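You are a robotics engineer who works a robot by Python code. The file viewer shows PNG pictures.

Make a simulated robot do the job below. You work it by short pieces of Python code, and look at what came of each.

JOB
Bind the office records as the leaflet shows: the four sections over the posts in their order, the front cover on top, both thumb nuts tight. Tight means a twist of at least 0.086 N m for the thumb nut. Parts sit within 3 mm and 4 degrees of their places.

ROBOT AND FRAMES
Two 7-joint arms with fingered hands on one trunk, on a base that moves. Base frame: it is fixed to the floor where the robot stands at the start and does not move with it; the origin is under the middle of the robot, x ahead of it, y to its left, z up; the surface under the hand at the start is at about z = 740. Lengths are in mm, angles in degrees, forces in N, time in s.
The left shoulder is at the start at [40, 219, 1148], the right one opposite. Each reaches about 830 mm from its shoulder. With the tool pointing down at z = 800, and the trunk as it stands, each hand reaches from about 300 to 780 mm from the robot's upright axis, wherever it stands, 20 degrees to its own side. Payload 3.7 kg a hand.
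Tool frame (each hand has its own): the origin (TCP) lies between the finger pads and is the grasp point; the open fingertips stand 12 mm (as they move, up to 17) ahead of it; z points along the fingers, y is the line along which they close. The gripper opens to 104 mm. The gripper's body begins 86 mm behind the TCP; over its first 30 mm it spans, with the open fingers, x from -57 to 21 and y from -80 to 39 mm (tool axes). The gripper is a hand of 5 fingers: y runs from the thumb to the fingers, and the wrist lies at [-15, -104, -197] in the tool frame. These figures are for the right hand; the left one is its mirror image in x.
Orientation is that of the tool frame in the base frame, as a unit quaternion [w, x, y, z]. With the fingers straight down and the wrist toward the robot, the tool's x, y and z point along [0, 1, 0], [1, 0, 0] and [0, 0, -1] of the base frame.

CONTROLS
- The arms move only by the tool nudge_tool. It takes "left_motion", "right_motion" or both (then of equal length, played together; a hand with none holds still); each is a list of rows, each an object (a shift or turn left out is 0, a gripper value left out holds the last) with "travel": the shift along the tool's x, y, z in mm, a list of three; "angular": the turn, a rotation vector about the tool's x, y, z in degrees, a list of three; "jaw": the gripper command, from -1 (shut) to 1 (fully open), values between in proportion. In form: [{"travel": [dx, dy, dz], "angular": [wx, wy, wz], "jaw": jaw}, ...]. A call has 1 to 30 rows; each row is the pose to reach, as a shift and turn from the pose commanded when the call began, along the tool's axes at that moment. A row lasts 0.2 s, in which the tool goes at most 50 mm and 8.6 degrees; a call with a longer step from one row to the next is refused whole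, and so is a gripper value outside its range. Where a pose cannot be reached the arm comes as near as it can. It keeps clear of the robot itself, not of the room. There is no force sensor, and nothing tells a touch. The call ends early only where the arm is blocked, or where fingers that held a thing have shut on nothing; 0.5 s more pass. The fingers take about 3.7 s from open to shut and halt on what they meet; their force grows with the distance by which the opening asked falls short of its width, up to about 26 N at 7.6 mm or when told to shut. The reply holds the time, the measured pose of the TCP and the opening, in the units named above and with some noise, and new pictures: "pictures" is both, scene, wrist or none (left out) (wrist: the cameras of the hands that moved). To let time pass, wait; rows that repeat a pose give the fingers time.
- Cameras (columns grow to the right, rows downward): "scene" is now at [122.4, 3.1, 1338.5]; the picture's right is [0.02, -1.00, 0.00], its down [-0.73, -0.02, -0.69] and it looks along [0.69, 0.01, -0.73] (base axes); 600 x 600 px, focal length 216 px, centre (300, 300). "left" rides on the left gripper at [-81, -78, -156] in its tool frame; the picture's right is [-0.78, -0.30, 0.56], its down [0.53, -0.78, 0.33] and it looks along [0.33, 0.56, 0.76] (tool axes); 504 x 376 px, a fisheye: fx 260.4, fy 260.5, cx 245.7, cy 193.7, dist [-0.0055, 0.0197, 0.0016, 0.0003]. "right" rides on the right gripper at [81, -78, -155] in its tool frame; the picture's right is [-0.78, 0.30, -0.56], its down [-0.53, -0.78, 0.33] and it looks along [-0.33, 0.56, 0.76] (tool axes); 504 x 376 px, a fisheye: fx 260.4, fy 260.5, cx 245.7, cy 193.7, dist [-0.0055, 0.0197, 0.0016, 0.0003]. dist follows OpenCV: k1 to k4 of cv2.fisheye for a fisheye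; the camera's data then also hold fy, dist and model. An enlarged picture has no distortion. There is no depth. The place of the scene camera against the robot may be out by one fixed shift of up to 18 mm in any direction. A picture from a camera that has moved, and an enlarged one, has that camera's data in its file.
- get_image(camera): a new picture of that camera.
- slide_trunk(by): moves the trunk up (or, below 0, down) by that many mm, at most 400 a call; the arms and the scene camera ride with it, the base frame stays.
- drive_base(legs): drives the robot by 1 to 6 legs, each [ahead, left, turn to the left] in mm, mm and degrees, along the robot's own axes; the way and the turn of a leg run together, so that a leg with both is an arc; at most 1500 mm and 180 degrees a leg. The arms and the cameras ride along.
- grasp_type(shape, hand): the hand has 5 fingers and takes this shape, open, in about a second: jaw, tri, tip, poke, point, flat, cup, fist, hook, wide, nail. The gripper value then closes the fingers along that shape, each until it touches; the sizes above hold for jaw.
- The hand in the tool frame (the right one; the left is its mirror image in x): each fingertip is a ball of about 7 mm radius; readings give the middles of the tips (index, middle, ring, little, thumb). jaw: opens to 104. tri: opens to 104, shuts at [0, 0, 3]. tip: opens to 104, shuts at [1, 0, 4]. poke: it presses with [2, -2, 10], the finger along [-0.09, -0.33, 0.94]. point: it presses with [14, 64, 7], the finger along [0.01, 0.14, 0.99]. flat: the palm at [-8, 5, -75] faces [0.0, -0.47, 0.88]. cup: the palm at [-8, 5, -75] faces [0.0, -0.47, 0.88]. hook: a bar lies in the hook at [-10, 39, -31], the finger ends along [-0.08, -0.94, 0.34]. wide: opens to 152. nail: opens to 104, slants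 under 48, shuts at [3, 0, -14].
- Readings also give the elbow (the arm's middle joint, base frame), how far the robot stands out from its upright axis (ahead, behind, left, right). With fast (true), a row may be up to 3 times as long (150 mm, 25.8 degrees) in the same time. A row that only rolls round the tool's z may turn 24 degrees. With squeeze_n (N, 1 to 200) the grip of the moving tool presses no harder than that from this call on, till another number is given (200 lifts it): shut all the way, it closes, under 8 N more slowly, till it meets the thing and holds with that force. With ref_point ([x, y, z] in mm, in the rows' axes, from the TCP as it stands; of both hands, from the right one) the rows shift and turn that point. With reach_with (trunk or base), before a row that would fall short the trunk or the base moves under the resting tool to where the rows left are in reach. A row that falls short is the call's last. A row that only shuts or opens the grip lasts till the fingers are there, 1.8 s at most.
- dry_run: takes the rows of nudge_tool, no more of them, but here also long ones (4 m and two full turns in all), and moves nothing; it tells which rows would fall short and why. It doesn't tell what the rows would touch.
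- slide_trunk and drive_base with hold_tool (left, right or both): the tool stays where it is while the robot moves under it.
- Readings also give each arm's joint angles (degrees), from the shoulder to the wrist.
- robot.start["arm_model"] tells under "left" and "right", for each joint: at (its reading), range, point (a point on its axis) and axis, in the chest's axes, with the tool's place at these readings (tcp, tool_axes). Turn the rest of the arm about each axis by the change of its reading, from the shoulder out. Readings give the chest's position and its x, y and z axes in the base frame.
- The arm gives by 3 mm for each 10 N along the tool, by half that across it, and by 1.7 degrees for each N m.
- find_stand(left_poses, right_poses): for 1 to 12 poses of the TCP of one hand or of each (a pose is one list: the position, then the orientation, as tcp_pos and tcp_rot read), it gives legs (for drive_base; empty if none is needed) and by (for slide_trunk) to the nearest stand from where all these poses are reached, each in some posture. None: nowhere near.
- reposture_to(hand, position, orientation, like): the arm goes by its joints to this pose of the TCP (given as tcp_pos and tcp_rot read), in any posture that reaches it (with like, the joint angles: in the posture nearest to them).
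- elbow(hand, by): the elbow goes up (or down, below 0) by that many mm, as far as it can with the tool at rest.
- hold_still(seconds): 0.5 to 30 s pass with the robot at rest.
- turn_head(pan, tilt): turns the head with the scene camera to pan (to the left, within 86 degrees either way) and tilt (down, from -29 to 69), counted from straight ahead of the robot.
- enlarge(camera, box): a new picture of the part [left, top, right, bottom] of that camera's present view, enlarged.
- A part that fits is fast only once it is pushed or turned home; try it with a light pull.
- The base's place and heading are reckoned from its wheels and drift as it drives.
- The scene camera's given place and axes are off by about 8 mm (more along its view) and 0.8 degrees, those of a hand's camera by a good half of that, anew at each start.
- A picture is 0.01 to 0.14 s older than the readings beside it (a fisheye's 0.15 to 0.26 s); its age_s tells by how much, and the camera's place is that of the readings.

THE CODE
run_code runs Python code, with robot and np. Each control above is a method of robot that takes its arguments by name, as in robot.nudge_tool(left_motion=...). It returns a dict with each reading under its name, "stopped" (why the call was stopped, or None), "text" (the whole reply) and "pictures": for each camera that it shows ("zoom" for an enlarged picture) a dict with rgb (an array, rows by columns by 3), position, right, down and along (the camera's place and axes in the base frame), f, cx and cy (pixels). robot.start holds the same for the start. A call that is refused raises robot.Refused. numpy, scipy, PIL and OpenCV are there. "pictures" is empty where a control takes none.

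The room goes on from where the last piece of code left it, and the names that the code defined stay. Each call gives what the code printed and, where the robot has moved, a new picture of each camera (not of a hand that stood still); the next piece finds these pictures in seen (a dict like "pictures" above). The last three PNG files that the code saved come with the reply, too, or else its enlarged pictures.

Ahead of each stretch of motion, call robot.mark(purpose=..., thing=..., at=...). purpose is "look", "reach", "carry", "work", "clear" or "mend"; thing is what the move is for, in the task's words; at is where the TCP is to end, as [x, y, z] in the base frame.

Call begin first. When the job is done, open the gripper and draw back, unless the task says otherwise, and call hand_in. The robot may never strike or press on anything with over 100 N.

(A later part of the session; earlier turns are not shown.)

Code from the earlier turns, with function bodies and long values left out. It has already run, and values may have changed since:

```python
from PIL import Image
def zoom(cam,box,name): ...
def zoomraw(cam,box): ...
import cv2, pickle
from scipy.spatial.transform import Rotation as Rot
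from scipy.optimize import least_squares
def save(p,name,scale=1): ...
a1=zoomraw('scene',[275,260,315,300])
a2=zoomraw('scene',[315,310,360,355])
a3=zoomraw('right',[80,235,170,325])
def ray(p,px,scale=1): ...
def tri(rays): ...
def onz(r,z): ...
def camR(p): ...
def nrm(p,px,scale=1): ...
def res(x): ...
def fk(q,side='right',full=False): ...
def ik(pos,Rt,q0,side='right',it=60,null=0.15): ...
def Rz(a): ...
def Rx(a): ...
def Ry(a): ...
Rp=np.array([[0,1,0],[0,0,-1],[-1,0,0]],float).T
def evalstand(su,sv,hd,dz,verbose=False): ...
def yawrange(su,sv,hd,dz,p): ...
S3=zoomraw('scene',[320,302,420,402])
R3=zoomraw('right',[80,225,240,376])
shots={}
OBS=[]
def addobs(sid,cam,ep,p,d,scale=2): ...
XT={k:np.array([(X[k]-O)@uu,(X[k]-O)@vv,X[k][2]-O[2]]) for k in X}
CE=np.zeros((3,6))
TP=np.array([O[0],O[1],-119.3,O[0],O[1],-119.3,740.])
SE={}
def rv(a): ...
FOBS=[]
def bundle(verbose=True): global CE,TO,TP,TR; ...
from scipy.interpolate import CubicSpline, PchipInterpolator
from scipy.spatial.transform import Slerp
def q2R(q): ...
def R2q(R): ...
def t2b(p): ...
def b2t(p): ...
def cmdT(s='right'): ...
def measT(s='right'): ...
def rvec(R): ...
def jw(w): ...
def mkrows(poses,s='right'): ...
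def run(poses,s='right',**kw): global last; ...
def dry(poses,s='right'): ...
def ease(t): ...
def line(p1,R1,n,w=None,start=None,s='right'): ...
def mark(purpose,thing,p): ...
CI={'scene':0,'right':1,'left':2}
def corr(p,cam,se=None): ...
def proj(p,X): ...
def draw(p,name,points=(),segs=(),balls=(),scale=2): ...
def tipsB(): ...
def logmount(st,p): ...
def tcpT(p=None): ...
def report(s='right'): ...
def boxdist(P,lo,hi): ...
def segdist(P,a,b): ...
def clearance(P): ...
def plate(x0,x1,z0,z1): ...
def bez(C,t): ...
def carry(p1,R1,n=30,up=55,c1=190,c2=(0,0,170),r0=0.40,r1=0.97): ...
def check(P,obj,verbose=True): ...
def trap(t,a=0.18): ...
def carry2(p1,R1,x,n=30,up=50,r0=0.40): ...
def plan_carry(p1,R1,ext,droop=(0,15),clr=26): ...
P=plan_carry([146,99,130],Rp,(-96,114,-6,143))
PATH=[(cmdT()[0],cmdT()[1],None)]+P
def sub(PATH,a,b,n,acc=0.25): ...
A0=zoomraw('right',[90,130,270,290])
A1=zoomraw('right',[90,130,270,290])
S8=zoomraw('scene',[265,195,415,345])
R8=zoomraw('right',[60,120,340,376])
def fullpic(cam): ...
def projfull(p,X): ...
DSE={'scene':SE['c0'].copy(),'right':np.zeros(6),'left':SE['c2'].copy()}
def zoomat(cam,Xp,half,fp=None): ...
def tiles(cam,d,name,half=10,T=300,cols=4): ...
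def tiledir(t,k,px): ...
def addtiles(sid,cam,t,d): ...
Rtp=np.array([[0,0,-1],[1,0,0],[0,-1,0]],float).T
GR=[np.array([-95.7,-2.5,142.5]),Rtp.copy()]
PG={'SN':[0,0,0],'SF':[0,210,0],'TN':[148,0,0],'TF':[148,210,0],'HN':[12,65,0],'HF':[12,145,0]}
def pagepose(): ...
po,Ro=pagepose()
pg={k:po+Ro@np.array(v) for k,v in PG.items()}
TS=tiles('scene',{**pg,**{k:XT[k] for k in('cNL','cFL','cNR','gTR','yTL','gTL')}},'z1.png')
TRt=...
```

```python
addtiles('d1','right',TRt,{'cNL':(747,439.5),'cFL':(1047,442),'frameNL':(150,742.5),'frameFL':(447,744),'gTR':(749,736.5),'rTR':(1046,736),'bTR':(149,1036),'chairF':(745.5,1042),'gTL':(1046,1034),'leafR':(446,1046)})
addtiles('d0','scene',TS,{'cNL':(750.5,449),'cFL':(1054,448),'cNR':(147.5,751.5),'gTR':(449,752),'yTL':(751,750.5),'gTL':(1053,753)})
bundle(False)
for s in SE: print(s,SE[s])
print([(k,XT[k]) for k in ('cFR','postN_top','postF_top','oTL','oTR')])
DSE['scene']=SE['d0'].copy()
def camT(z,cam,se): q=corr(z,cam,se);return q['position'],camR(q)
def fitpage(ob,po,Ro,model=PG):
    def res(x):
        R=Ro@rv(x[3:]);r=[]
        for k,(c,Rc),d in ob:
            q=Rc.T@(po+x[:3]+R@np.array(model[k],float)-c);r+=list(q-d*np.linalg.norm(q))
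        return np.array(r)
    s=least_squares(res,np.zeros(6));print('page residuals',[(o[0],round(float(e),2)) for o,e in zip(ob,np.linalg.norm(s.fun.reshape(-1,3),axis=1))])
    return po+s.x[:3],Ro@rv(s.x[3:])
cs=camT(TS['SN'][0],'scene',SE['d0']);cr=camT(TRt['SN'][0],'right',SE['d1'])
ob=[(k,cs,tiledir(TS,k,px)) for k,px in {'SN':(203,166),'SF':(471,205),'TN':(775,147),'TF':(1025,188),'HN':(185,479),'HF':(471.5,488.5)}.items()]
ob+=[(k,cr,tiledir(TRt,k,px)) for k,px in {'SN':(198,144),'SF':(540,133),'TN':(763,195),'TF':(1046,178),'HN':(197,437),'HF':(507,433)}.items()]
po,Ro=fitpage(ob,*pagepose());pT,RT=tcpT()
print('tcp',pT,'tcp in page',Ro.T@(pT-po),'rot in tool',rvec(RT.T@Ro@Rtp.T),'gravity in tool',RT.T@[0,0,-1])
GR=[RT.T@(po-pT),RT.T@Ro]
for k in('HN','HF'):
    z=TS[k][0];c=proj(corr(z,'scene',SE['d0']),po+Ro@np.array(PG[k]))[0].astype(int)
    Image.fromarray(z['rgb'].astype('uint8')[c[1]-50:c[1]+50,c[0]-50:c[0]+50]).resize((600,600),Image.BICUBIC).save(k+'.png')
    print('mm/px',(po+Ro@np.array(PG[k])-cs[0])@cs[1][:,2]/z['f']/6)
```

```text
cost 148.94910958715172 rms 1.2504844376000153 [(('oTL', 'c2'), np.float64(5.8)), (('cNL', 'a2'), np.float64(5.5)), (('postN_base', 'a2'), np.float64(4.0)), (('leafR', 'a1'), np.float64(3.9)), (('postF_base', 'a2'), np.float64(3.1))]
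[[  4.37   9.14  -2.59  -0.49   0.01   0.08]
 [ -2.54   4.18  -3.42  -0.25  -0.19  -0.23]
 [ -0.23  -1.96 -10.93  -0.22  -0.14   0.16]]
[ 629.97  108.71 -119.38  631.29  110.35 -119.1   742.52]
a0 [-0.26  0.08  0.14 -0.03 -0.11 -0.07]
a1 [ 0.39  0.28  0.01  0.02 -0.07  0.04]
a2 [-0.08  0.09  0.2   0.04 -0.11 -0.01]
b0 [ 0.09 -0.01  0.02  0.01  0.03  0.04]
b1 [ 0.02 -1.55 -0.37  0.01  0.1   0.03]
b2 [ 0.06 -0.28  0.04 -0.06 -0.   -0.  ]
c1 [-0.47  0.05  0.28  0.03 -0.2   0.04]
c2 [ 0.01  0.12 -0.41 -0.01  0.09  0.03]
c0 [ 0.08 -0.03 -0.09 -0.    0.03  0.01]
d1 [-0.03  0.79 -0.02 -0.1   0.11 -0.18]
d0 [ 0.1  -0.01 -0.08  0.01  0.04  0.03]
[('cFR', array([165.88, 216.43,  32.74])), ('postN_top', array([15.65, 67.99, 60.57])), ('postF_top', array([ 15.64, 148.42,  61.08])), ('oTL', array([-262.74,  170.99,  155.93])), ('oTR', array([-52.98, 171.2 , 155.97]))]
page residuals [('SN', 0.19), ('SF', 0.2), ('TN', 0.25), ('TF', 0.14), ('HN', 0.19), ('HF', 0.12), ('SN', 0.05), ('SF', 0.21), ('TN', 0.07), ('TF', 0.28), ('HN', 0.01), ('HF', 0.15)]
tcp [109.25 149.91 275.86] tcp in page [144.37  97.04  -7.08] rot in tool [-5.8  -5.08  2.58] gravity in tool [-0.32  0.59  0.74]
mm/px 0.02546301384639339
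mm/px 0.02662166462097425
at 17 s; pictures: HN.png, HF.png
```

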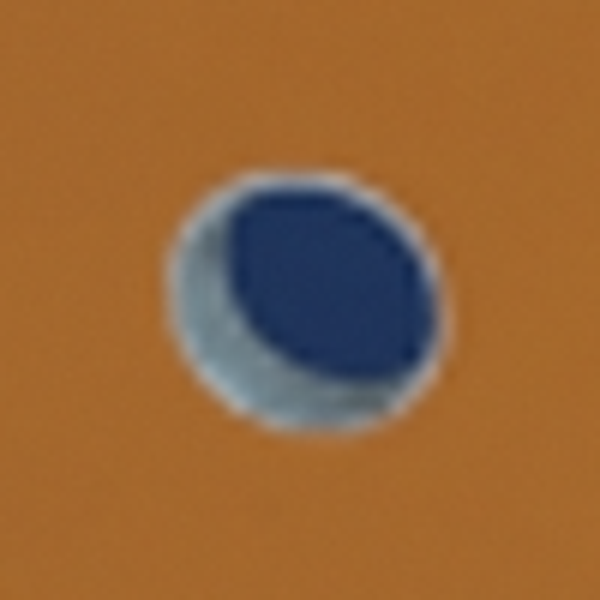

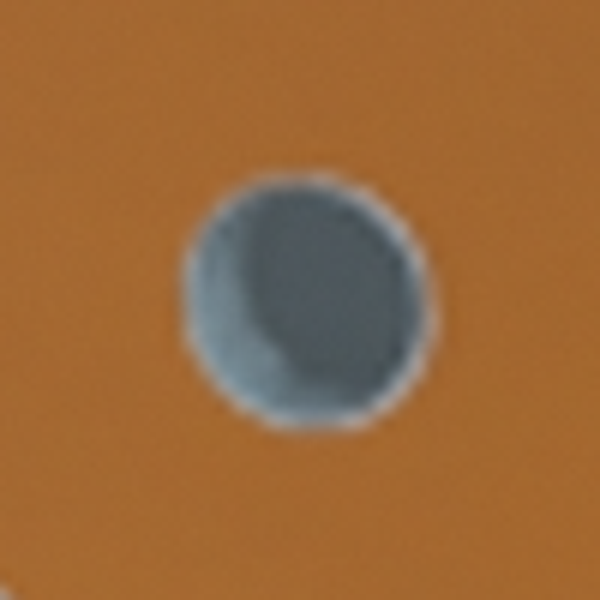

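```python
PM=(XT['postN_top']+XT['postF_top'])/2
def page_target(h,tilt,hole=(12,105,-4.5),d=(0,0)):
    "page pose with the underside of the holes h above the post tops"
    Ro=Ry(-tilt);return PM+[d[0],d[1],h]-Ro@np.array(hole,float),Ro
def tool_for(po,Ro,G=None):
    G=G or GR;RT=Ro@G[1].T;return po-RT@G[0],RT
def grip_from(tip,rot): R=rv(rot)@Rtp;return [-R@np.array(tip,float),R]
Gp=grip_from([144.4,97,-7],[-10,-5,3])
p1,R1=tool_for(*page_target(20,4),Gp);print(p1,rvec(R1@Rp.T))
P=sub(PATH,20,30,14,0.25);dp=p1-P[-1][0];dr=rvec(P[-1][1].T@R1)
P=[(p+dp*trap((i+1)/14,.25),R@rv(dr*trap((i+1)/14,.25)),None) for i,(p,R,w) in enumerate(P)]
def objpts(G,W=148,H=210): return np.array([[x,y,0] for x in np.linspace(0,W,16) for y in np.linspace(0,H,22)])@G[1].T+G[0]
check(P,objpts(Gp));dry(P);
```

```text
[147.9  100.2   87.57] [ 3.17  6.   -4.89]
0 [109. 151. 271.] y 31 hand b 169 step 4 0.9 cam [116. 192. 457.]
1 [114. 148. 263.] b 31 hand tray 163 step 9 2.8 cam [128. 194. 448.]
2 [120. 143. 250.] b 31 hand tray 149 step 15 4.7 cam [146. 197. 432.]
3 [127. 137. 232.] b 31 hand tray 130 step 21 6.3 cam [169. 199. 408.]
4 [133. 130. 212.] b 32 hand tray 110 step 22 6.5 cam [192. 199. 380.]
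5 [137. 124. 192.] tray 26 hand tray 90 step 22 6.6 cam [214. 199. 350.]
6 [141. 118. 171.] tray 18 hand tray 69 step 21 6.6 cam [233. 197. 319.]
7 [143. 113. 152.] tray 14 hand tray 47 step 20 6.9 cam [252. 194. 287.]
8 [145. 109. 134.] tray 12 hand tray 28 step 18 7.1 cam [270. 189. 255.]
9 [146. 106. 118.] tray 13 hand tray 11 step 16 7.4 cam [286. 183. 223.]
10 [147. 103. 105.] tray 17 hand tray 0 step 14 7.3 cam [300. 176. 193.]
11 [147. 101.  95.] tray 20 hand tray 0 step 10 5.4 cam [310. 169. 170.]
12 [148. 100.  89.] tray 22 hand tray 0 step 6 3.3 cam [315. 165. 157.]
13 [148. 100.  88.] tray 23 hand tray 0 step 2 1.1 cam [317. 163. 153.]
every row is in reach
right fingertips at the last pose, as now bent (base frame): [[655.0, -71.0, 828.0], [638.0, -59.0, 826.0], [623.0, -53.0, 826.0], [604.0, -55.0, 825.0], [646.0, -66.0, 841.0]]
at 17 s; pictures: scene
```

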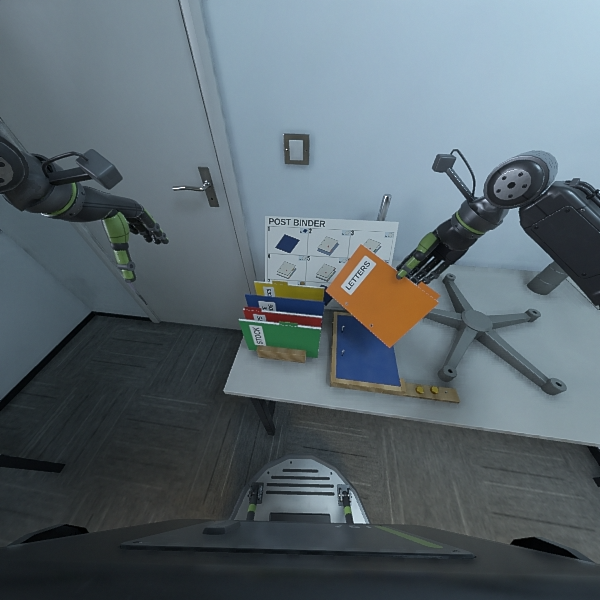

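```python
CH=zoomraw('scene',[390,270,540,420]); save(CH,'z3.png',2)
P=[(p+[0,0,10*np.sin(np.pi*(i+1)/14)],R,w) for i,(p,R,w) in enumerate(P)]
run(P)
GR=Gp
po,Ro=pagepose();pg={k:po+Ro@np.array(v) for k,v in PG.items()}
TS=tiles('scene',{**pg,**{k:XT[k] for k in('cNL','cFL','cNR','gTR','yTL','gTL')}},'z1.png')
TRt=tiles('right',{**pg,**{k:XT[k] for k in('cFR','cFL','frameFL','gTR','rTR','bTR','yTR','yTL','gTL','nut1')}},'z2.png')
```

```text
t 20.5 stopped None | tcp [150.64 101.61  90.34] (raw [152.4   99.71  89.68] ) err [2.74 1.41 2.77] rot err [ 0.11 -0.16  0.17] w 0.0
 tips [[7.8, 6.1, 3.0], [-11.6, 4.9, 2.9], [-26.4, 4.2, -0.2], [-42.9, 2.9, -11.4], [-0.1, -9.5, 3.1]] 
 q [22.5, 66.7, -45.5, 87.3, 134.0, -55.9, 81.0] chest [343.2, 330.4, 1149.0]
SN [151. 153.]; SF [453. 146.]; TN [752. 150.]; TF [1049.  149.]; HN [148. 450.]; HF [454. 452.]; cNL [749. 448.]; cFL [1052.  447.]; cNR [146. 751.]; gTR [448. 751.]; yTL [751. 750.]; gTL [1052.  752.]; 
SN [149. 151.]; SF [452. 151.]; TN [749. 150.]; TF [1054.  150.]; HN [151. 450.]; HF [452. 449.]; cFR [750. 452.]; cFL [1049.  449.]; frameFL [150. 751.]; gTR [453. 746.]; rTR [754. 747.]; bTR [1053.  746.]; yTR [ 150. 1047.]; yTL [ 453. 1048.]; gTL [ 754. 1046.]; nut1 [1047. 1049.];
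at 20 s; pictures: scene, right, z3.png, z1.png, z2.png
```

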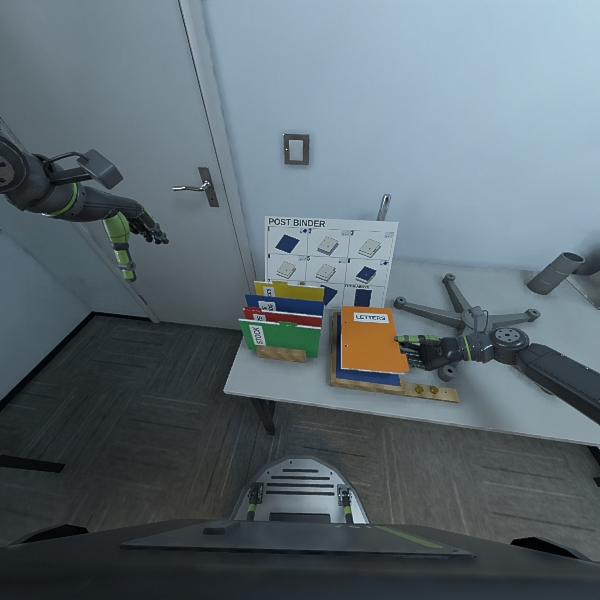

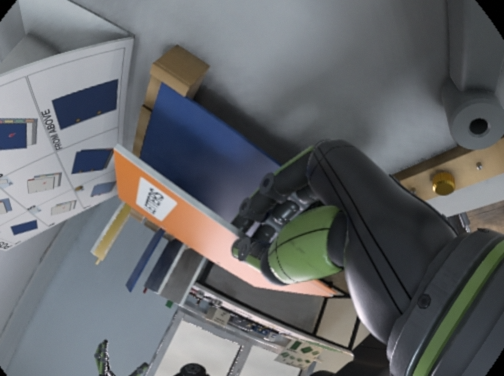

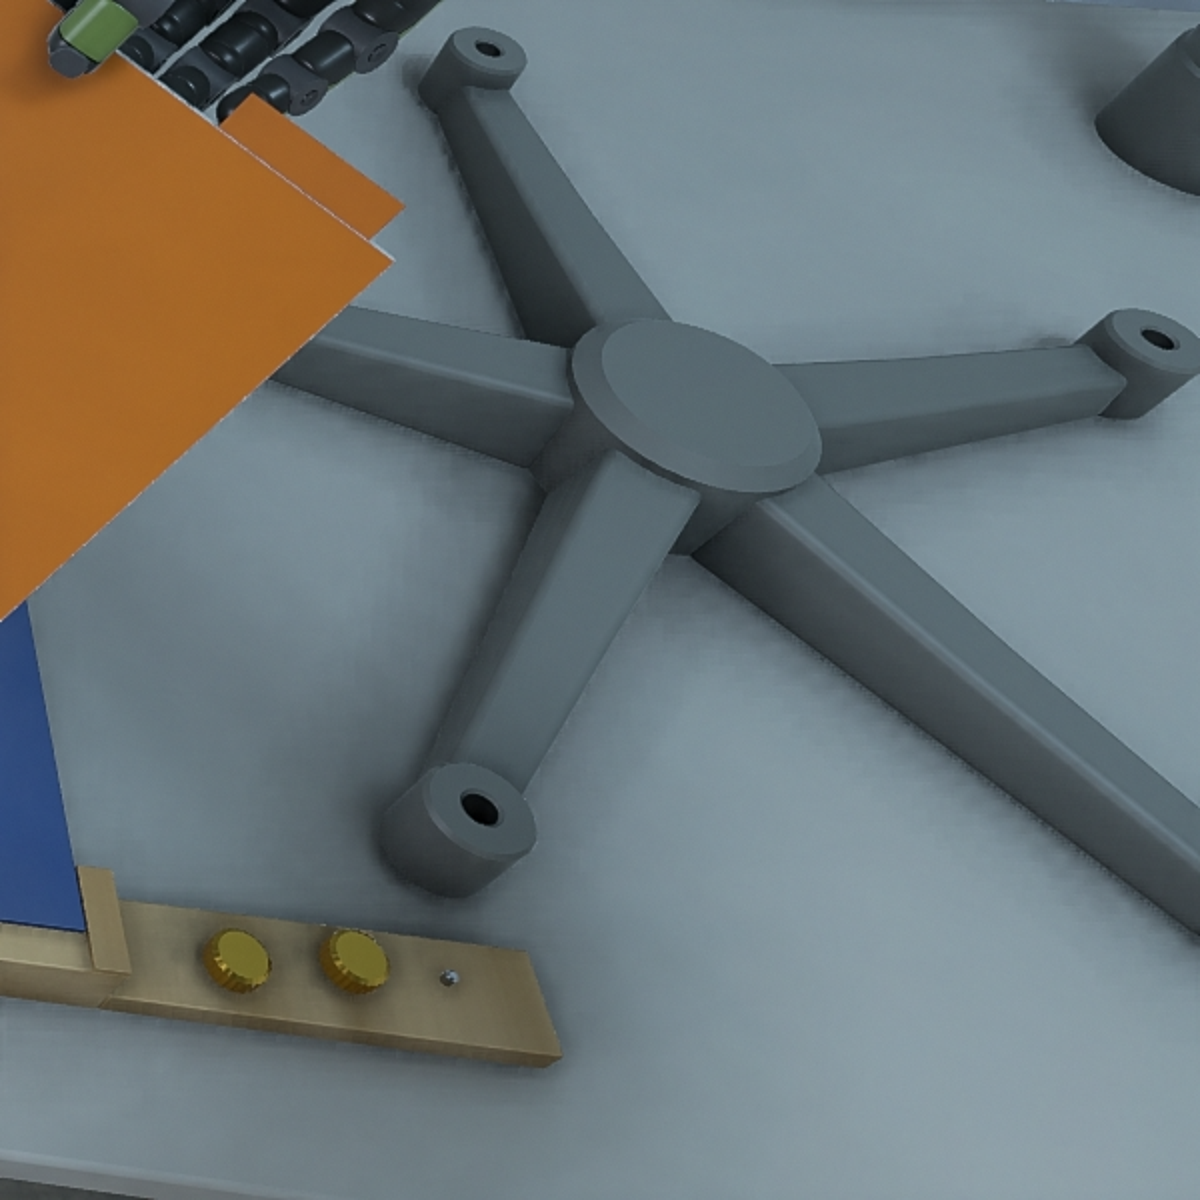

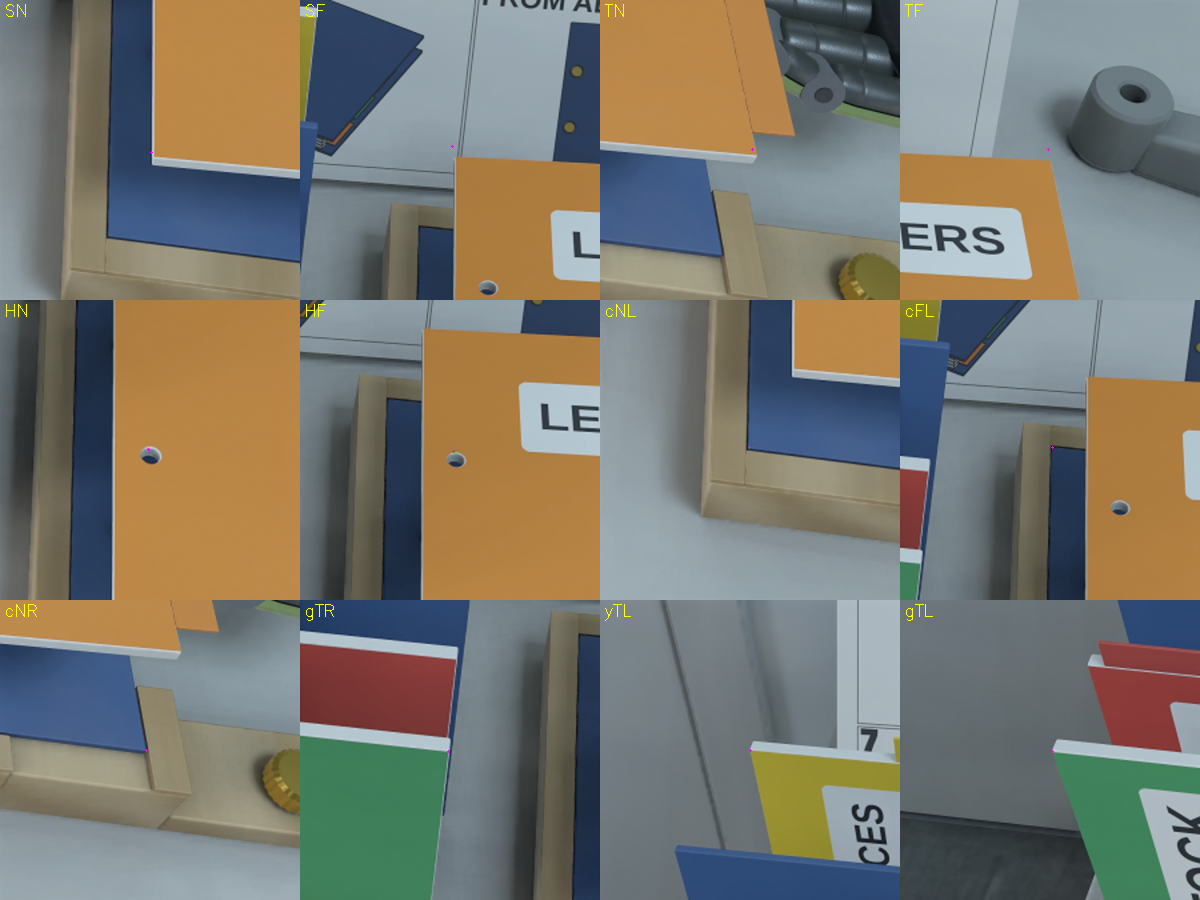

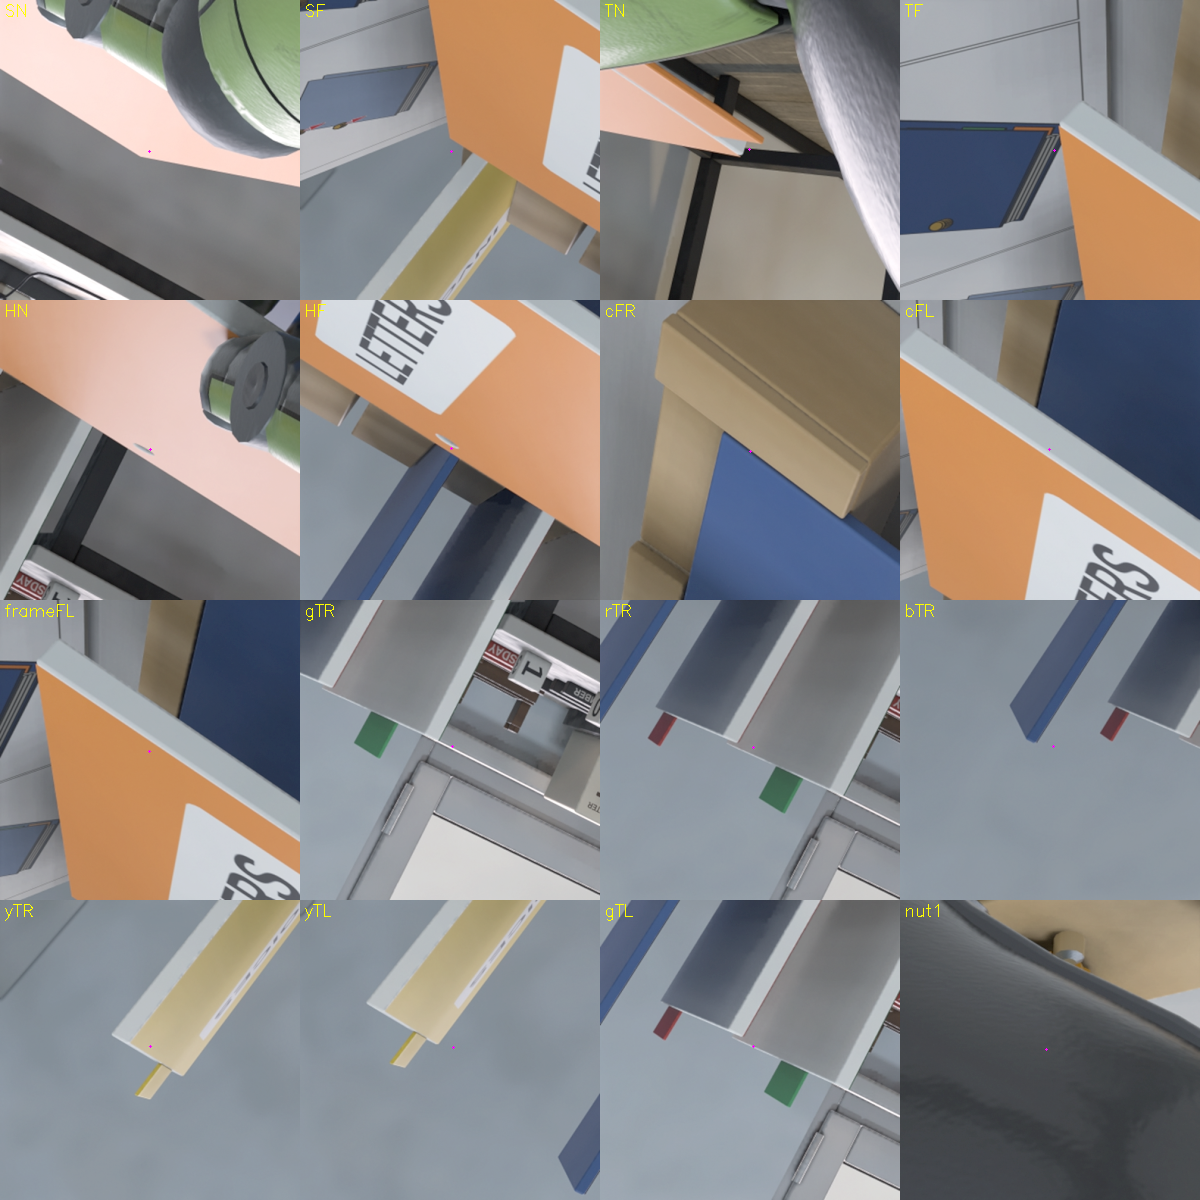

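```python
addtiles('e1','right',TRt,{'cFR':(724,432),'gTR':(438,742),'rTR':(736,740),'bTR':(1036,742),'yTR':(131,1046),'yTL':(436,1044),'gTL':(733,1040)})
addtiles('e0','scene',TS,{'cNL':(748.5,448),'cFL':(1052.5,447.5),'cNR':(145.5,750),'gTR':(448,751.5),'yTL':(750.5,750),'gTL':(1052,752.5)})
addobs('d0',0,1,CH,{'chairN':(479,807),'nut1':(241,954),'stripFR':(528,951),'stripNR':(561,1056)})
OBS.append(('chairF','e0',tiledir(TS,'TF',(1133,93.5))))
bundle(False)
for s in SE: print(s,SE[s])
print([(k,XT[k]) for k in ('cFR','postN_top','postF_top','oTL','oTR','chairN','nut1')])
R9=zoomraw('right',[390,90,504,215]); draw(corr(R9,'right',SE['e1']),'z1.png',points=[XT['chairN'],XT['stripNR'],XT['stripFR']])
S9=zoomraw('scene',[385,300,505,420]); save(S9,'z2.png',2)
```

```text
cost 186.26172447843464 rms 1.3593536058144264 [(('gTL', 'e1'), np.float64(6.5)), (('oTL', 'c2'), np.float64(5.8)), (('cNL', 'a2'), np.float64(5.3)), (('leafR', 'a1'), np.float64(4.5)), (('postN_base', 'a2'), np.float64(4.0))]
[[  4.72   9.43  -2.    -0.45   0.02   0.05]
 [ -2.47   4.26  -2.76  -0.24  -0.06  -0.24]
 [  0.2   -2.04 -10.02  -0.16  -0.12   0.15]]
[ 630.72  108.01 -119.36  631.76  109.62 -119.03  741.96]
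a0 [-0.3   0.12  0.17 -0.04 -0.09 -0.05]
a1 [ 0.35  0.29  0.06  0.05 -0.11  0.04]
a2 [-0.06  0.06  0.18  0.06 -0.12 -0.02]
b0 [0.12 0.03 0.1  0.01 0.02 0.03]
b1 [-0.37 -1.34 -0.41  0.09  0.05  0.03]
b2 [ 0.06 -0.28  0.07 -0.06  0.    0.01]
c1 [-0.72  0.    0.26  0.04 -0.26  0.05]
c2 [ 0.    0.15 -0.42 -0.02  0.1   0.02]
c0 [ 0.04 -0.02 -0.05 -0.01  0.01  0.01]
d1 [-0.09  0.56 -0.33 -0.03  0.01 -0.18]
d0 [ 0.06 -0.07 -0.2   0.01  0.03  0.01]
e1 [ 0.82  0.12  0.32 -0.25  0.43 -0.  ]
e0 [ 0.09 -0.04 -0.03  0.02  0.02 -0.01]
[('cFR', array([165.92, 216.69,  32.79])), ('postN_top', array([15.59, 67.99, 60.6 ])), ('postF_top', array([ 15.63, 148.4 ,  61.26])), ('oTL', array([-262.65,  170.9 ,  156.2 ])), ('oTR', array([-52.96, 170.94, 156.24])), ('chairN', array([304.42,  59.4 ,  35.02])), ('nut1', array([219.04,   2.55,  23.62]))]
at 20 s; pictures: z1.png, z2.png
```

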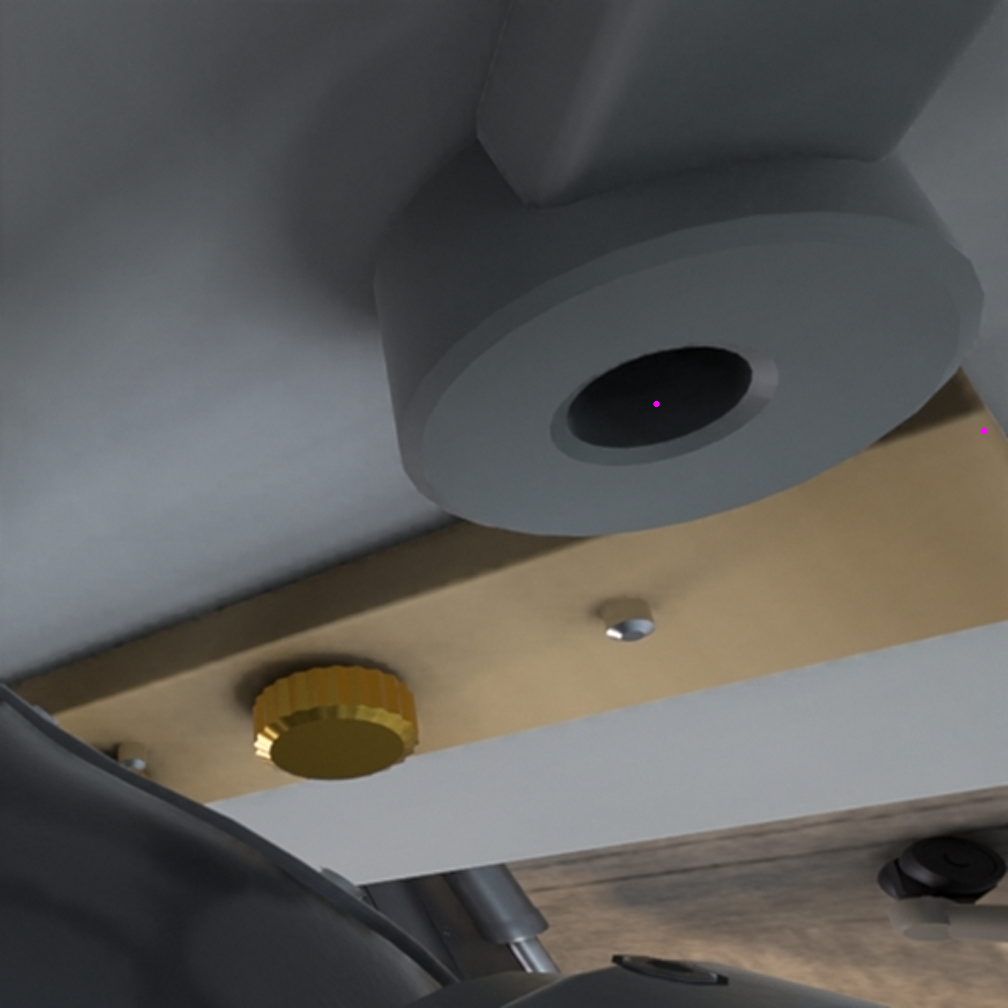

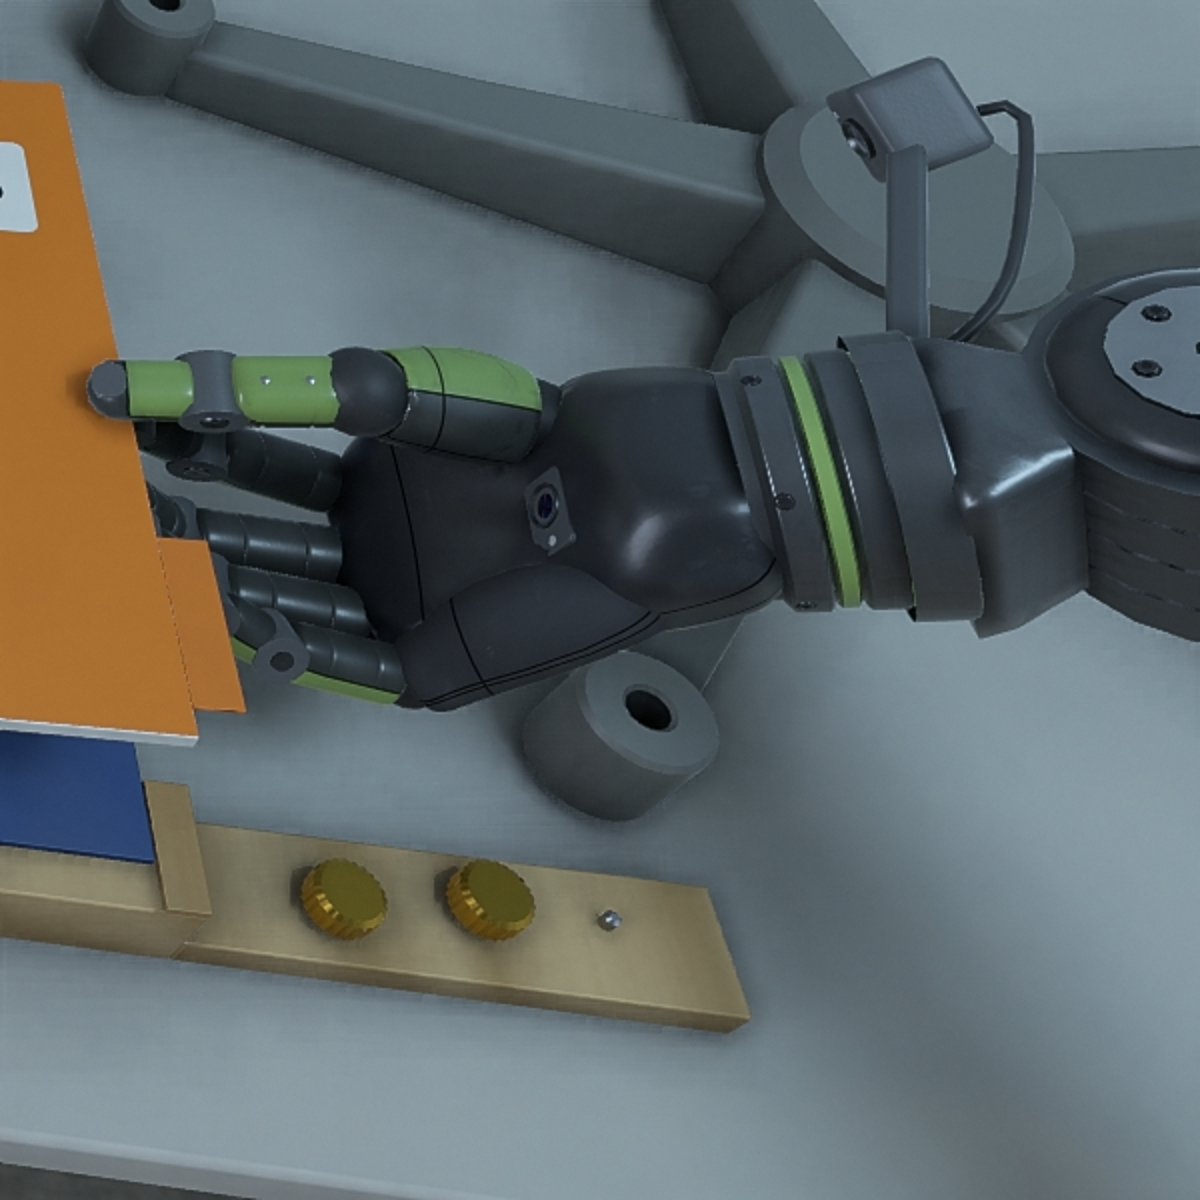

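```python
from scipy.ndimage import map_coordinates, gaussian_filter, gaussian_filter1d
def edges(z,P,N,rng,thr=22):
    "z: corrected pinhole picture; P points on edge, N outward unit vectors; returns pixel of the first colour change going outward"
    im=z['rgb'].astype(float);H,W=im.shape[:2];out=[]
    for p,(n,t) in zip(P,N):
        c=proj(z,p)[0];tt=proj(z,p+t)[0]-c;tt/=np.linalg.norm(tt);nn=np.array([tt[1],-tt[0]]);k=(proj(z,p+n)[0]-c)@nn
        if k<0: nn=-nn;k=-k
        L=max(rng*k,5);s=np.arange(-L,L+3,0.25);xy=c+s[:,None,None]*nn+np.arange(-2,3)[None,:,None]*tt-0.5
        if xy.min()<1 or xy[...,0].max()>W-2 or xy[...,1].max()>H-2: out.append(None);continue
        pr=np.stack([map_coordinates(im[...,j],[xy[...,1],xy[...,0]],order=1).mean(1) for j in range(3)],1)
        g=np.linalg.norm(gaussian_filter1d(pr,2,axis=0,order=1),axis=1)*4
        i=np.nonzero(g>thr/3)[0]
        if not len(i) or i[0]<2: out.append(None);continue
        i=i[0]
        while i<len(g)-2 and g[i+1]>g[i]: i+=1
        den=g[i-1]-2*g[i]+g[i+1];out.append(c+nn*(s[i]+(0.125*(g[i-1]-g[i+1])/den if den<0 else 0)))
    return out
def rectsamples(x0,x1,y0,y1,z,step=5):
    P=[];N=[];I=[]
    for i,(a,b,n) in enumerate((((x0,y0),(x0,y1),(-1,0)),((x1,y0),(x1,y1),(1,0)),((x0,y0),(x1,y0),(0,-1)),((x0,y1),(x1,y1),(0,1)))):
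        a=np.array([*a,z],float);b=np.array([*b,z],float);L=np.linalg.norm(b-a);t=(b-a)/L
        for s in np.arange(5,L-4,step): P.append(a+s*t);N.append((np.array([*n,0.]),t));I.append(i)
    return np.array(P),np.array(N),np.array(I)
for nm,z in (('S3',corr(S3,'scene',SE['b0'])),('S0',None),('R3',corr(R3,'right',SE['b1']))):
    if z is None: continue
    P_,N_,I_=rectsamples(0,166,0,216.5,32.78);E=edges(z,P_,N_,3,15)
    for i in range(4):
        v=np.array([onz(ray(z,e),32.78) for e,j in zip(E,I_) if j==i and e is not None])
        if len(v)>3: w=v[:,i//2];n=len(w)//2;print(nm,i,len(v),np.median(w[:n]).round(2),np.median(w[n:]).round(2))
def ring(c,r,R=np.eye(3),n=24):
    t=np.linspace(0,2*np.pi,n+1);p=c+np.c_[r*np.cos(t),r*np.sin(t),0*t]@R.T;return list(zip(p[:-1],p[1:]))
def crop(z,Xp,half,sc,segs=(),points=()):
    c=np.round(proj(z,Xp)[0]).astype(int);q=dict(z);im=np.pad(z['rgb'],((half,half),(half,half),(0,0)));q['rgb']=(255*(im[c[1]:c[1]+2*half,c[0]:c[0]+2*half]/255.)**0.75);q['cx']=z['cx']-c[0]+half;q['cy']=z['cy']-c[1]+half
    return draw(q,None,segs=segs,points=points,scale=sc)
def corr0(p,cam,sid):
    c=CE[CI[cam]]+SE[sid];R=camR(p);pos=np.array(p['position'])+R@c[:3];T=Rz(TP[2]);R=T.T@R@rv(c[3:]);q=dict(p);q['position']=T.T@(pos-[TP[0],TP[1],TP[6]]);q['right'],q['down'],q['along']=R.T;return q
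rows=[]
for k in 'NF':
    b=XT['post%s_base'%k];sg=ring(b,2.5)+ring(b+[0,0,28],1.3)+ring(b+[0,0,19.5],2.5)
    rows.append(np.hstack([crop(corr(S3,'scene',SE['b0']),b+[0,0,14],25,10,sg),crop(corr0(a1,'scene','a0'),b+[0,0,14],50,5,sg),crop(corr(R3,'right',SE['b1']),b+[0,0,14],25,10,sg)]))
Image.fromarray(np.vstack(rows)).save('z1.png')
```

```text
S3 0 42 -0.05 0.07
S3 1 42 165.95 166.15
S3 2 32 -0.34 -0.35
S3 3 32 216.22 216.41
R3 0 36 -0.2 0.02
R3 1 28 165.99 166.08
R3 3 31 216.19 216.29
at 20 s; pictures: z1.png
```

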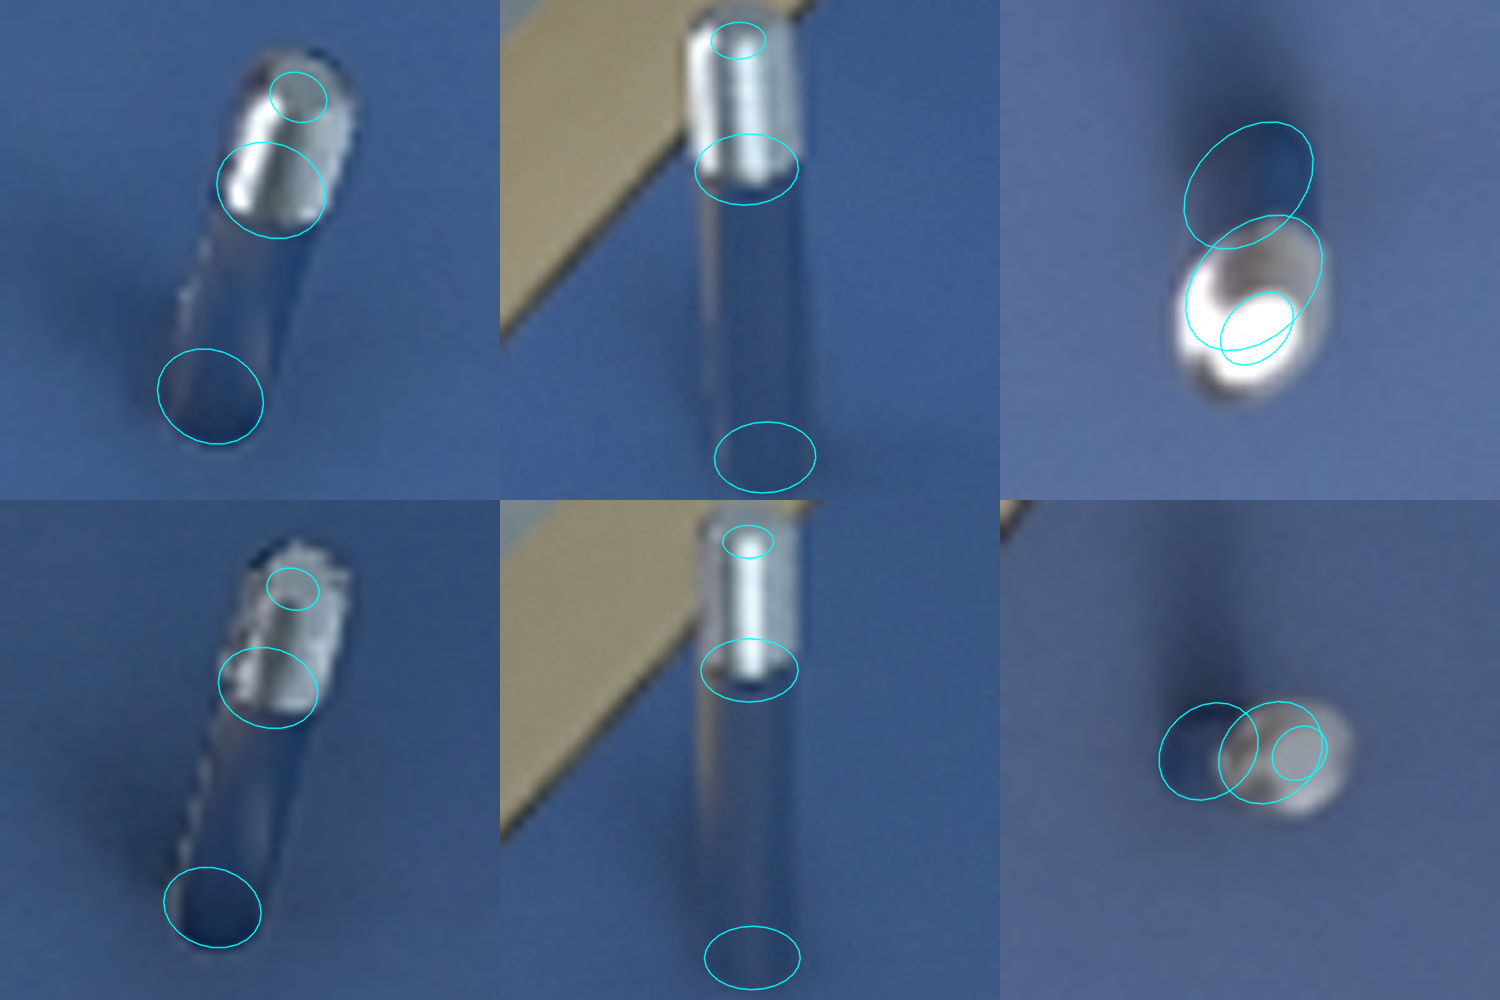

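```python
import inspect
XT['nut2']=np.array([258,8,23.6]);XT['pin2']=np.array([291,9,17.])
addobs('e1',1,1,R9,{'chairN':(660,400),'pin2':(632,631),'nut2':(337,747),'stripFR':(982,413)})
addobs('e0',0,1,S9,{'chairN':(651,709),'pin2':(613,917),'nut2':(499,891),'stripFR':(707,888),'nut1':(350,890),'stripNR':(749,1018)})
addobs('a1',1,0,a3,{'nut1':(455,286),'nut2':(606,457),'pin2':(701,609),'stripFR':(855,691),'stripNR':(680,841)})
addobs('a0',0,0,a2,{'nut2':(335,268),'pin2':(457,343)},1)
OBS[:]=[o for o in OBS if o[:2] not in(('gTL','e1'),('oTL','c2'),('cNL','a2')) and o[0]!='leafR']
def bundle(verbose=True):
    global CE,TP,TO,TR
    names=sorted({o[0] for o in OBS});sids=list(shots)
    ki=np.array([names.index(o[0]) for o in OBS]);si=np.array([sids.index(o[1]) for o in OBS]);Dd=np.array([o[2] for o in OBS])
    sg=np.array([[1.2]*3+[.25]*3 if shots[s][0]==1 else [.4]*3+[.06]*3 for s in sids])
    def unpack(x): return x[:18].reshape(3,6),x[18:25],x[25:25+6*len(sids)].reshape(-1,6),x[25+6*len(sids):].reshape(-1,3)
    def res(x,ret=False):
        C,T,S,P=unpack(x);Xn=dict(zip(names,P));ps=[];Rs=[];B={}
        for j,s in enumerate(sids):
            c,ep,p,R=shots[s];p=p+R@(C[c,:3]+S[j,:3]);R=R@rv(C[c,3:]+S[j,3:]);B[s]=(p,R)
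            Rt=Rz(T[3*ep+2]);o=np.array([T[3*ep],T[3*ep+1],T[6]])
            ps.append(Rt.T@(p-o));Rs.append(Rt.T@R)
        ps=np.array(ps);Rs=np.array(Rs)
        q=np.einsum('nij,ni->nj',Rs[si],P[ki]-ps[si]);n=np.linalg.norm(q,axis=1)[:,None];e=(q/n-Dd)/np.hypot(0.0005,0.2/n)
        if ret: return e
        r=[e.ravel()]
        for s,pb,d,sgm in FOBS:
            q=B[s][1].T@(pb-B[s][0]);r.append((q-d*np.linalg.norm(q))/1.2)
        for i,(a,b) in enumerate([(8,.6),(3,.35),(3.5,.35)]): r+=[C[i,:3]/a,C[i,3:]/b]
        r.append((S/sg).ravel())
        r.append(np.concatenate([Xn[k]-v for k,v in {'cNL':[0,0,33],'cFL':[0,216,33],'cFR':[166,216,33],'cNR':[166,0,33]}.items()])/0.05)
        r.append([(Xn[k][2]-33)/0.1 for k in ('postN_base','postF_base')])
        r.append([(Xn[c+'TR'][2]-Xn[c+'TL'][2])/0.2 for c in 'grboy'])
        r.append(np.r_[Xn['postN_top'][:2]-Xn['postN_base'][:2],Xn['postF_top'][:2]-Xn['postF_base'][:2],Xn['postN_top'][2]-Xn['postF_top'][2]]/0.1)
        r.append([(T[6]-740)/4]+[(Xn[c+'TR'][0]-Xn[c+'TL'][0]-210)/0.4 for c in 'groy'])
        return np.concatenate(r)
    x0=np.r_[CE.ravel(),TP,np.array([SE.get(s,np.zeros(6)) for s in sids]).ravel(),np.array([XT[k] for k in names]).ravel()]
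    sol=least_squares(res,x0,loss='soft_l1',f_scale=2,max_nfev=40)
    CE,TP,S,P=unpack(sol.x);XT.update(zip(names,P));SE.update(zip(sids,S))
    TO=np.array([TP[3],TP[4],TP[6]]);TR=Rz(TP[5])
    e=np.linalg.norm(res(sol.x,True),axis=1)
    print('cost',sol.cost,'rms',np.sqrt((e**2).mean()),[(OBS[i][:2],round(float(e[i]),1)) for i in np.argsort(-e)[:5]]);print(CE);print(TP)
bundle()
for s in SE:
    if s[1]=='1' or s=='e0': print(s,SE[s])
print([(k,XT[k]) for k in ('postN_top','postF_top','oTL','oTR','chairN','nut1','nut2','pin2','stripFR','rackBR','frameNLbot')])
DSE['scene']=SE['e0'].copy();DSE['right']=SE['e1'].copy()
cs=camT(TS['SN'][0],'scene',SE['e0']);cr=camT(TRt['SN'][0],'right',SE['e1'])
ob=[(k,cs,tiledir(TS,k,px)) for k,px in {'SN':(154.5,157),'SF':(457,156.5),'TN':(756,155),'TF':(1050,160),'HN':(150.5,455.5),'HF':(456,460)}.items()]
def showpage(po,Ro,model=None,t=4.5):
    model=model or PG
    print('holes underside - post tops',*[po+Ro@(np.array(model['H'+k])-[0,0,t])-POST[k] for k in 'NF'],'rot',rvec(Ro))
PM=(XT['postN_top']+XT['postF_top'])/2;POST={'N':PM-[0,40,0],'F':PM+[0,40,0]};print(PM)
showpage(*fitpage(ob,*pagepose()))
ob+=[(k,cr,tiledir(TRt,k,px)) for k,px in {'SN':(141,156),'SF':(450,137),'TN':(741,155),'TF':(1060,125),'HN':(143.5,448.5),'HF':(447,441)}.items()]
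po,Ro=fitpage(ob,*pagepose());showpage(po,Ro)
pT,RT=tcpT();print('tcp',pT,'tcp in page',Ro.T@(pT-po),'rot in tool',rvec(RT.T@Ro@Rtp.T))
GR=[RT.T@(po-pT),RT.T@Ro]
```

```text
cost 147.62112723478424 rms 1.2055061421169708 [(('postN_base', 'a2'), 4.7), (('stripNR', 'a2'), 4.1), (('yBR', 'a1'), 3.9), (('cNR', 'a2'), 3.6), (('postF_base', 'a2'), 3.5)]
[[ 4.99  8.15 -0.85 -0.58  0.02  0.23]
 [-1.9   4.11 -1.3  -0.29 -0.15 -0.08]
 [ 1.17 -3.94 -9.49 -0.2  -0.22  0.35]]
[ 631.33  107.06 -119.54  632.38  110.27 -119.21  741.01]
a1 [ 0.73  0.82  0.36 -0.02 -0.15  0.01]
b1 [-0.65 -1.64 -0.5   0.01 -0.03 -0.09]
c1 [-1.08 -0.11  0.13  0.08 -0.27  0.08]
d1 [-0.57  0.83 -0.34 -0.03  0.04 -0.16]
e1 [ 1.36  0.45  0.13 -0.19  0.35  0.11]
e0 [ 0.07 -0.06  0.01  0.01  0.01 -0.01]
[('postN_top', array([15.88, 67.85, 61.2 ])), ('postF_top', array([ 15.78, 148.31,  61.22])), ('oTL', array([-262.54,  171.16,  155.99])), ('oTR', array([-52.74, 171.13, 156.05])), ('chairN', array([304.29,  59.  ,  35.53])), ('nut1', array([219.21,   2.9 ,  23.33])), ('nut2', array([257.28,   7.96,  23.35])), ('pin2', array([288.66,   8.37,  16.41])), ('stripFR', array([318.21,  21.45,  11.69])), ('rackBR', array([-87.4 ,  45.65,   1.63])), ('frameNLbot', array([-11.87, -11.28,  -0.86]))]
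[ 15.83 108.08  61.21]
page residuals [('SN', 0.11), ('SF', 0.42), ('TN', 0.13), ('TF', 0.18), ('HN', 0.23), ('HF', 0.25)]
holes underside - post tops [ 4.38  0.51 19.74] [ 4.45  0.5  18.23] rot [-1.09 -4.22 -0.01]
page residuals [('SN', 0.35), ('SF', 0.88), ('TN', 0.71), ('TF', 0.47), ('HN', 0.04), ('HF', 0.07), ('SN', 0.29), ('SF', 0.52), ('TN', 0.56), ('TF', 0.31), ('HN', 0.03), ('HF', 0.26)]
holes underside - post tops [ 3.61 -1.68 23.13] [ 3.69 -1.71 20.97] rot [-1.55 -4.05  0.  ]
tcp [150.9  100.9   91.85] tcp in page [143.7   99.4   -5.36] rot in tool [-9.96 -4.64  4.66]
at 20 s; pictures: none, as the robot has not moved
```

```python
def edgeobs(z,po,Ro,P,N,rng,thr=22):
    Pw=P@Ro.T+po;Nw=N@Ro.T;E=edges(z,Pw,Nw,rng,thr)
    ok=[i for i,e in enumerate(E) if e is not None]
    return P[ok],N[ok][:,1],np.array([nrm(z,E[i]) for i in ok]).reshape(-1,3)
def edgeres(c,Rc,po,Ro,P,T,D):
    n=np.cross(D@Rc.T,T@Ro.T);n/=np.linalg.norm(n,axis=1)[:,None];return ((P@Ro.T+po-c)*n).sum(1)
def monofit(z,po,Ro,W=148,H=210,rngs=(8,3,1.5),thr=22,verbose=True):
    P,N,I=rectsamples(0,W,0,H,0,3)
    for rng in rngs:
        o=edgeobs(z,po,Ro,P,N,rng,thr)
        s=least_squares(lambda x:edgeres(z['position'],camR(z),po+x[:3],Ro@rv(x[3:]),*o),np.zeros(6),loss='cauchy',f_scale=0.15 if rng<4 else 1)
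        po,Ro=po+s.x[:3],Ro@rv(s.x[3:])
    if verbose: print('edges',len(s.fun),'median res',np.median(np.abs(s.fun)).round(3),'inliers',(np.abs(s.fun)<0.4).sum())
    return po,Ro
def outline(po,Ro,W=148,H=210):
    c=[po+Ro@np.array(a) for a in([0,0,0],[W,0,0],[W,H,0],[0,H,0])];return [(c[i],c[(i+1)%4]) for i in range(4)]
for box in ([320,298,420,398],[322,296,421,395]):
    zs=corr(zoomraw('scene',box),'scene',DSE['scene']);pm,Rm=monofit(zs,po,Ro);showpage(pm,Rm)
zr=corr(zoomraw('right',[105,130,340,305]),'right',DSE['right'])
pr,Rr=monofit(zr,po,Ro,rngs=(3,2,1.5));showpage(pr,Rr)
draw(zr,'z1.png',segs=outline(pr,Rr))
zr2=corr(zoomraw('right',[110,35,290,180]),'right',DSE['right'])
draw(zr2,'z2.png',segs=outline(np.array([0,0,33.]),np.eye(3),166,216));
```

```text
edges 227 median res 0.058 inliers 223
holes underside - post tops [ 4.33  0.17 20.41] [ 4.35  0.15 18.68] rot [-1.24 -4.04  0.03]
edges 226 median res 0.035 inliers 221
holes underside - post tops [ 4.36  0.15 20.45] [ 4.35  0.14 18.73] rot [-1.24 -4.01  0.05]
edges 214 median res 0.031 inliers 194
holes underside - post tops [ 2.42 -2.12 23.28] [ 2.18 -2.16 20.88] rot [-1.71 -4.02  0.23]
at 20 s; pictures: z1.png, z2.png
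```

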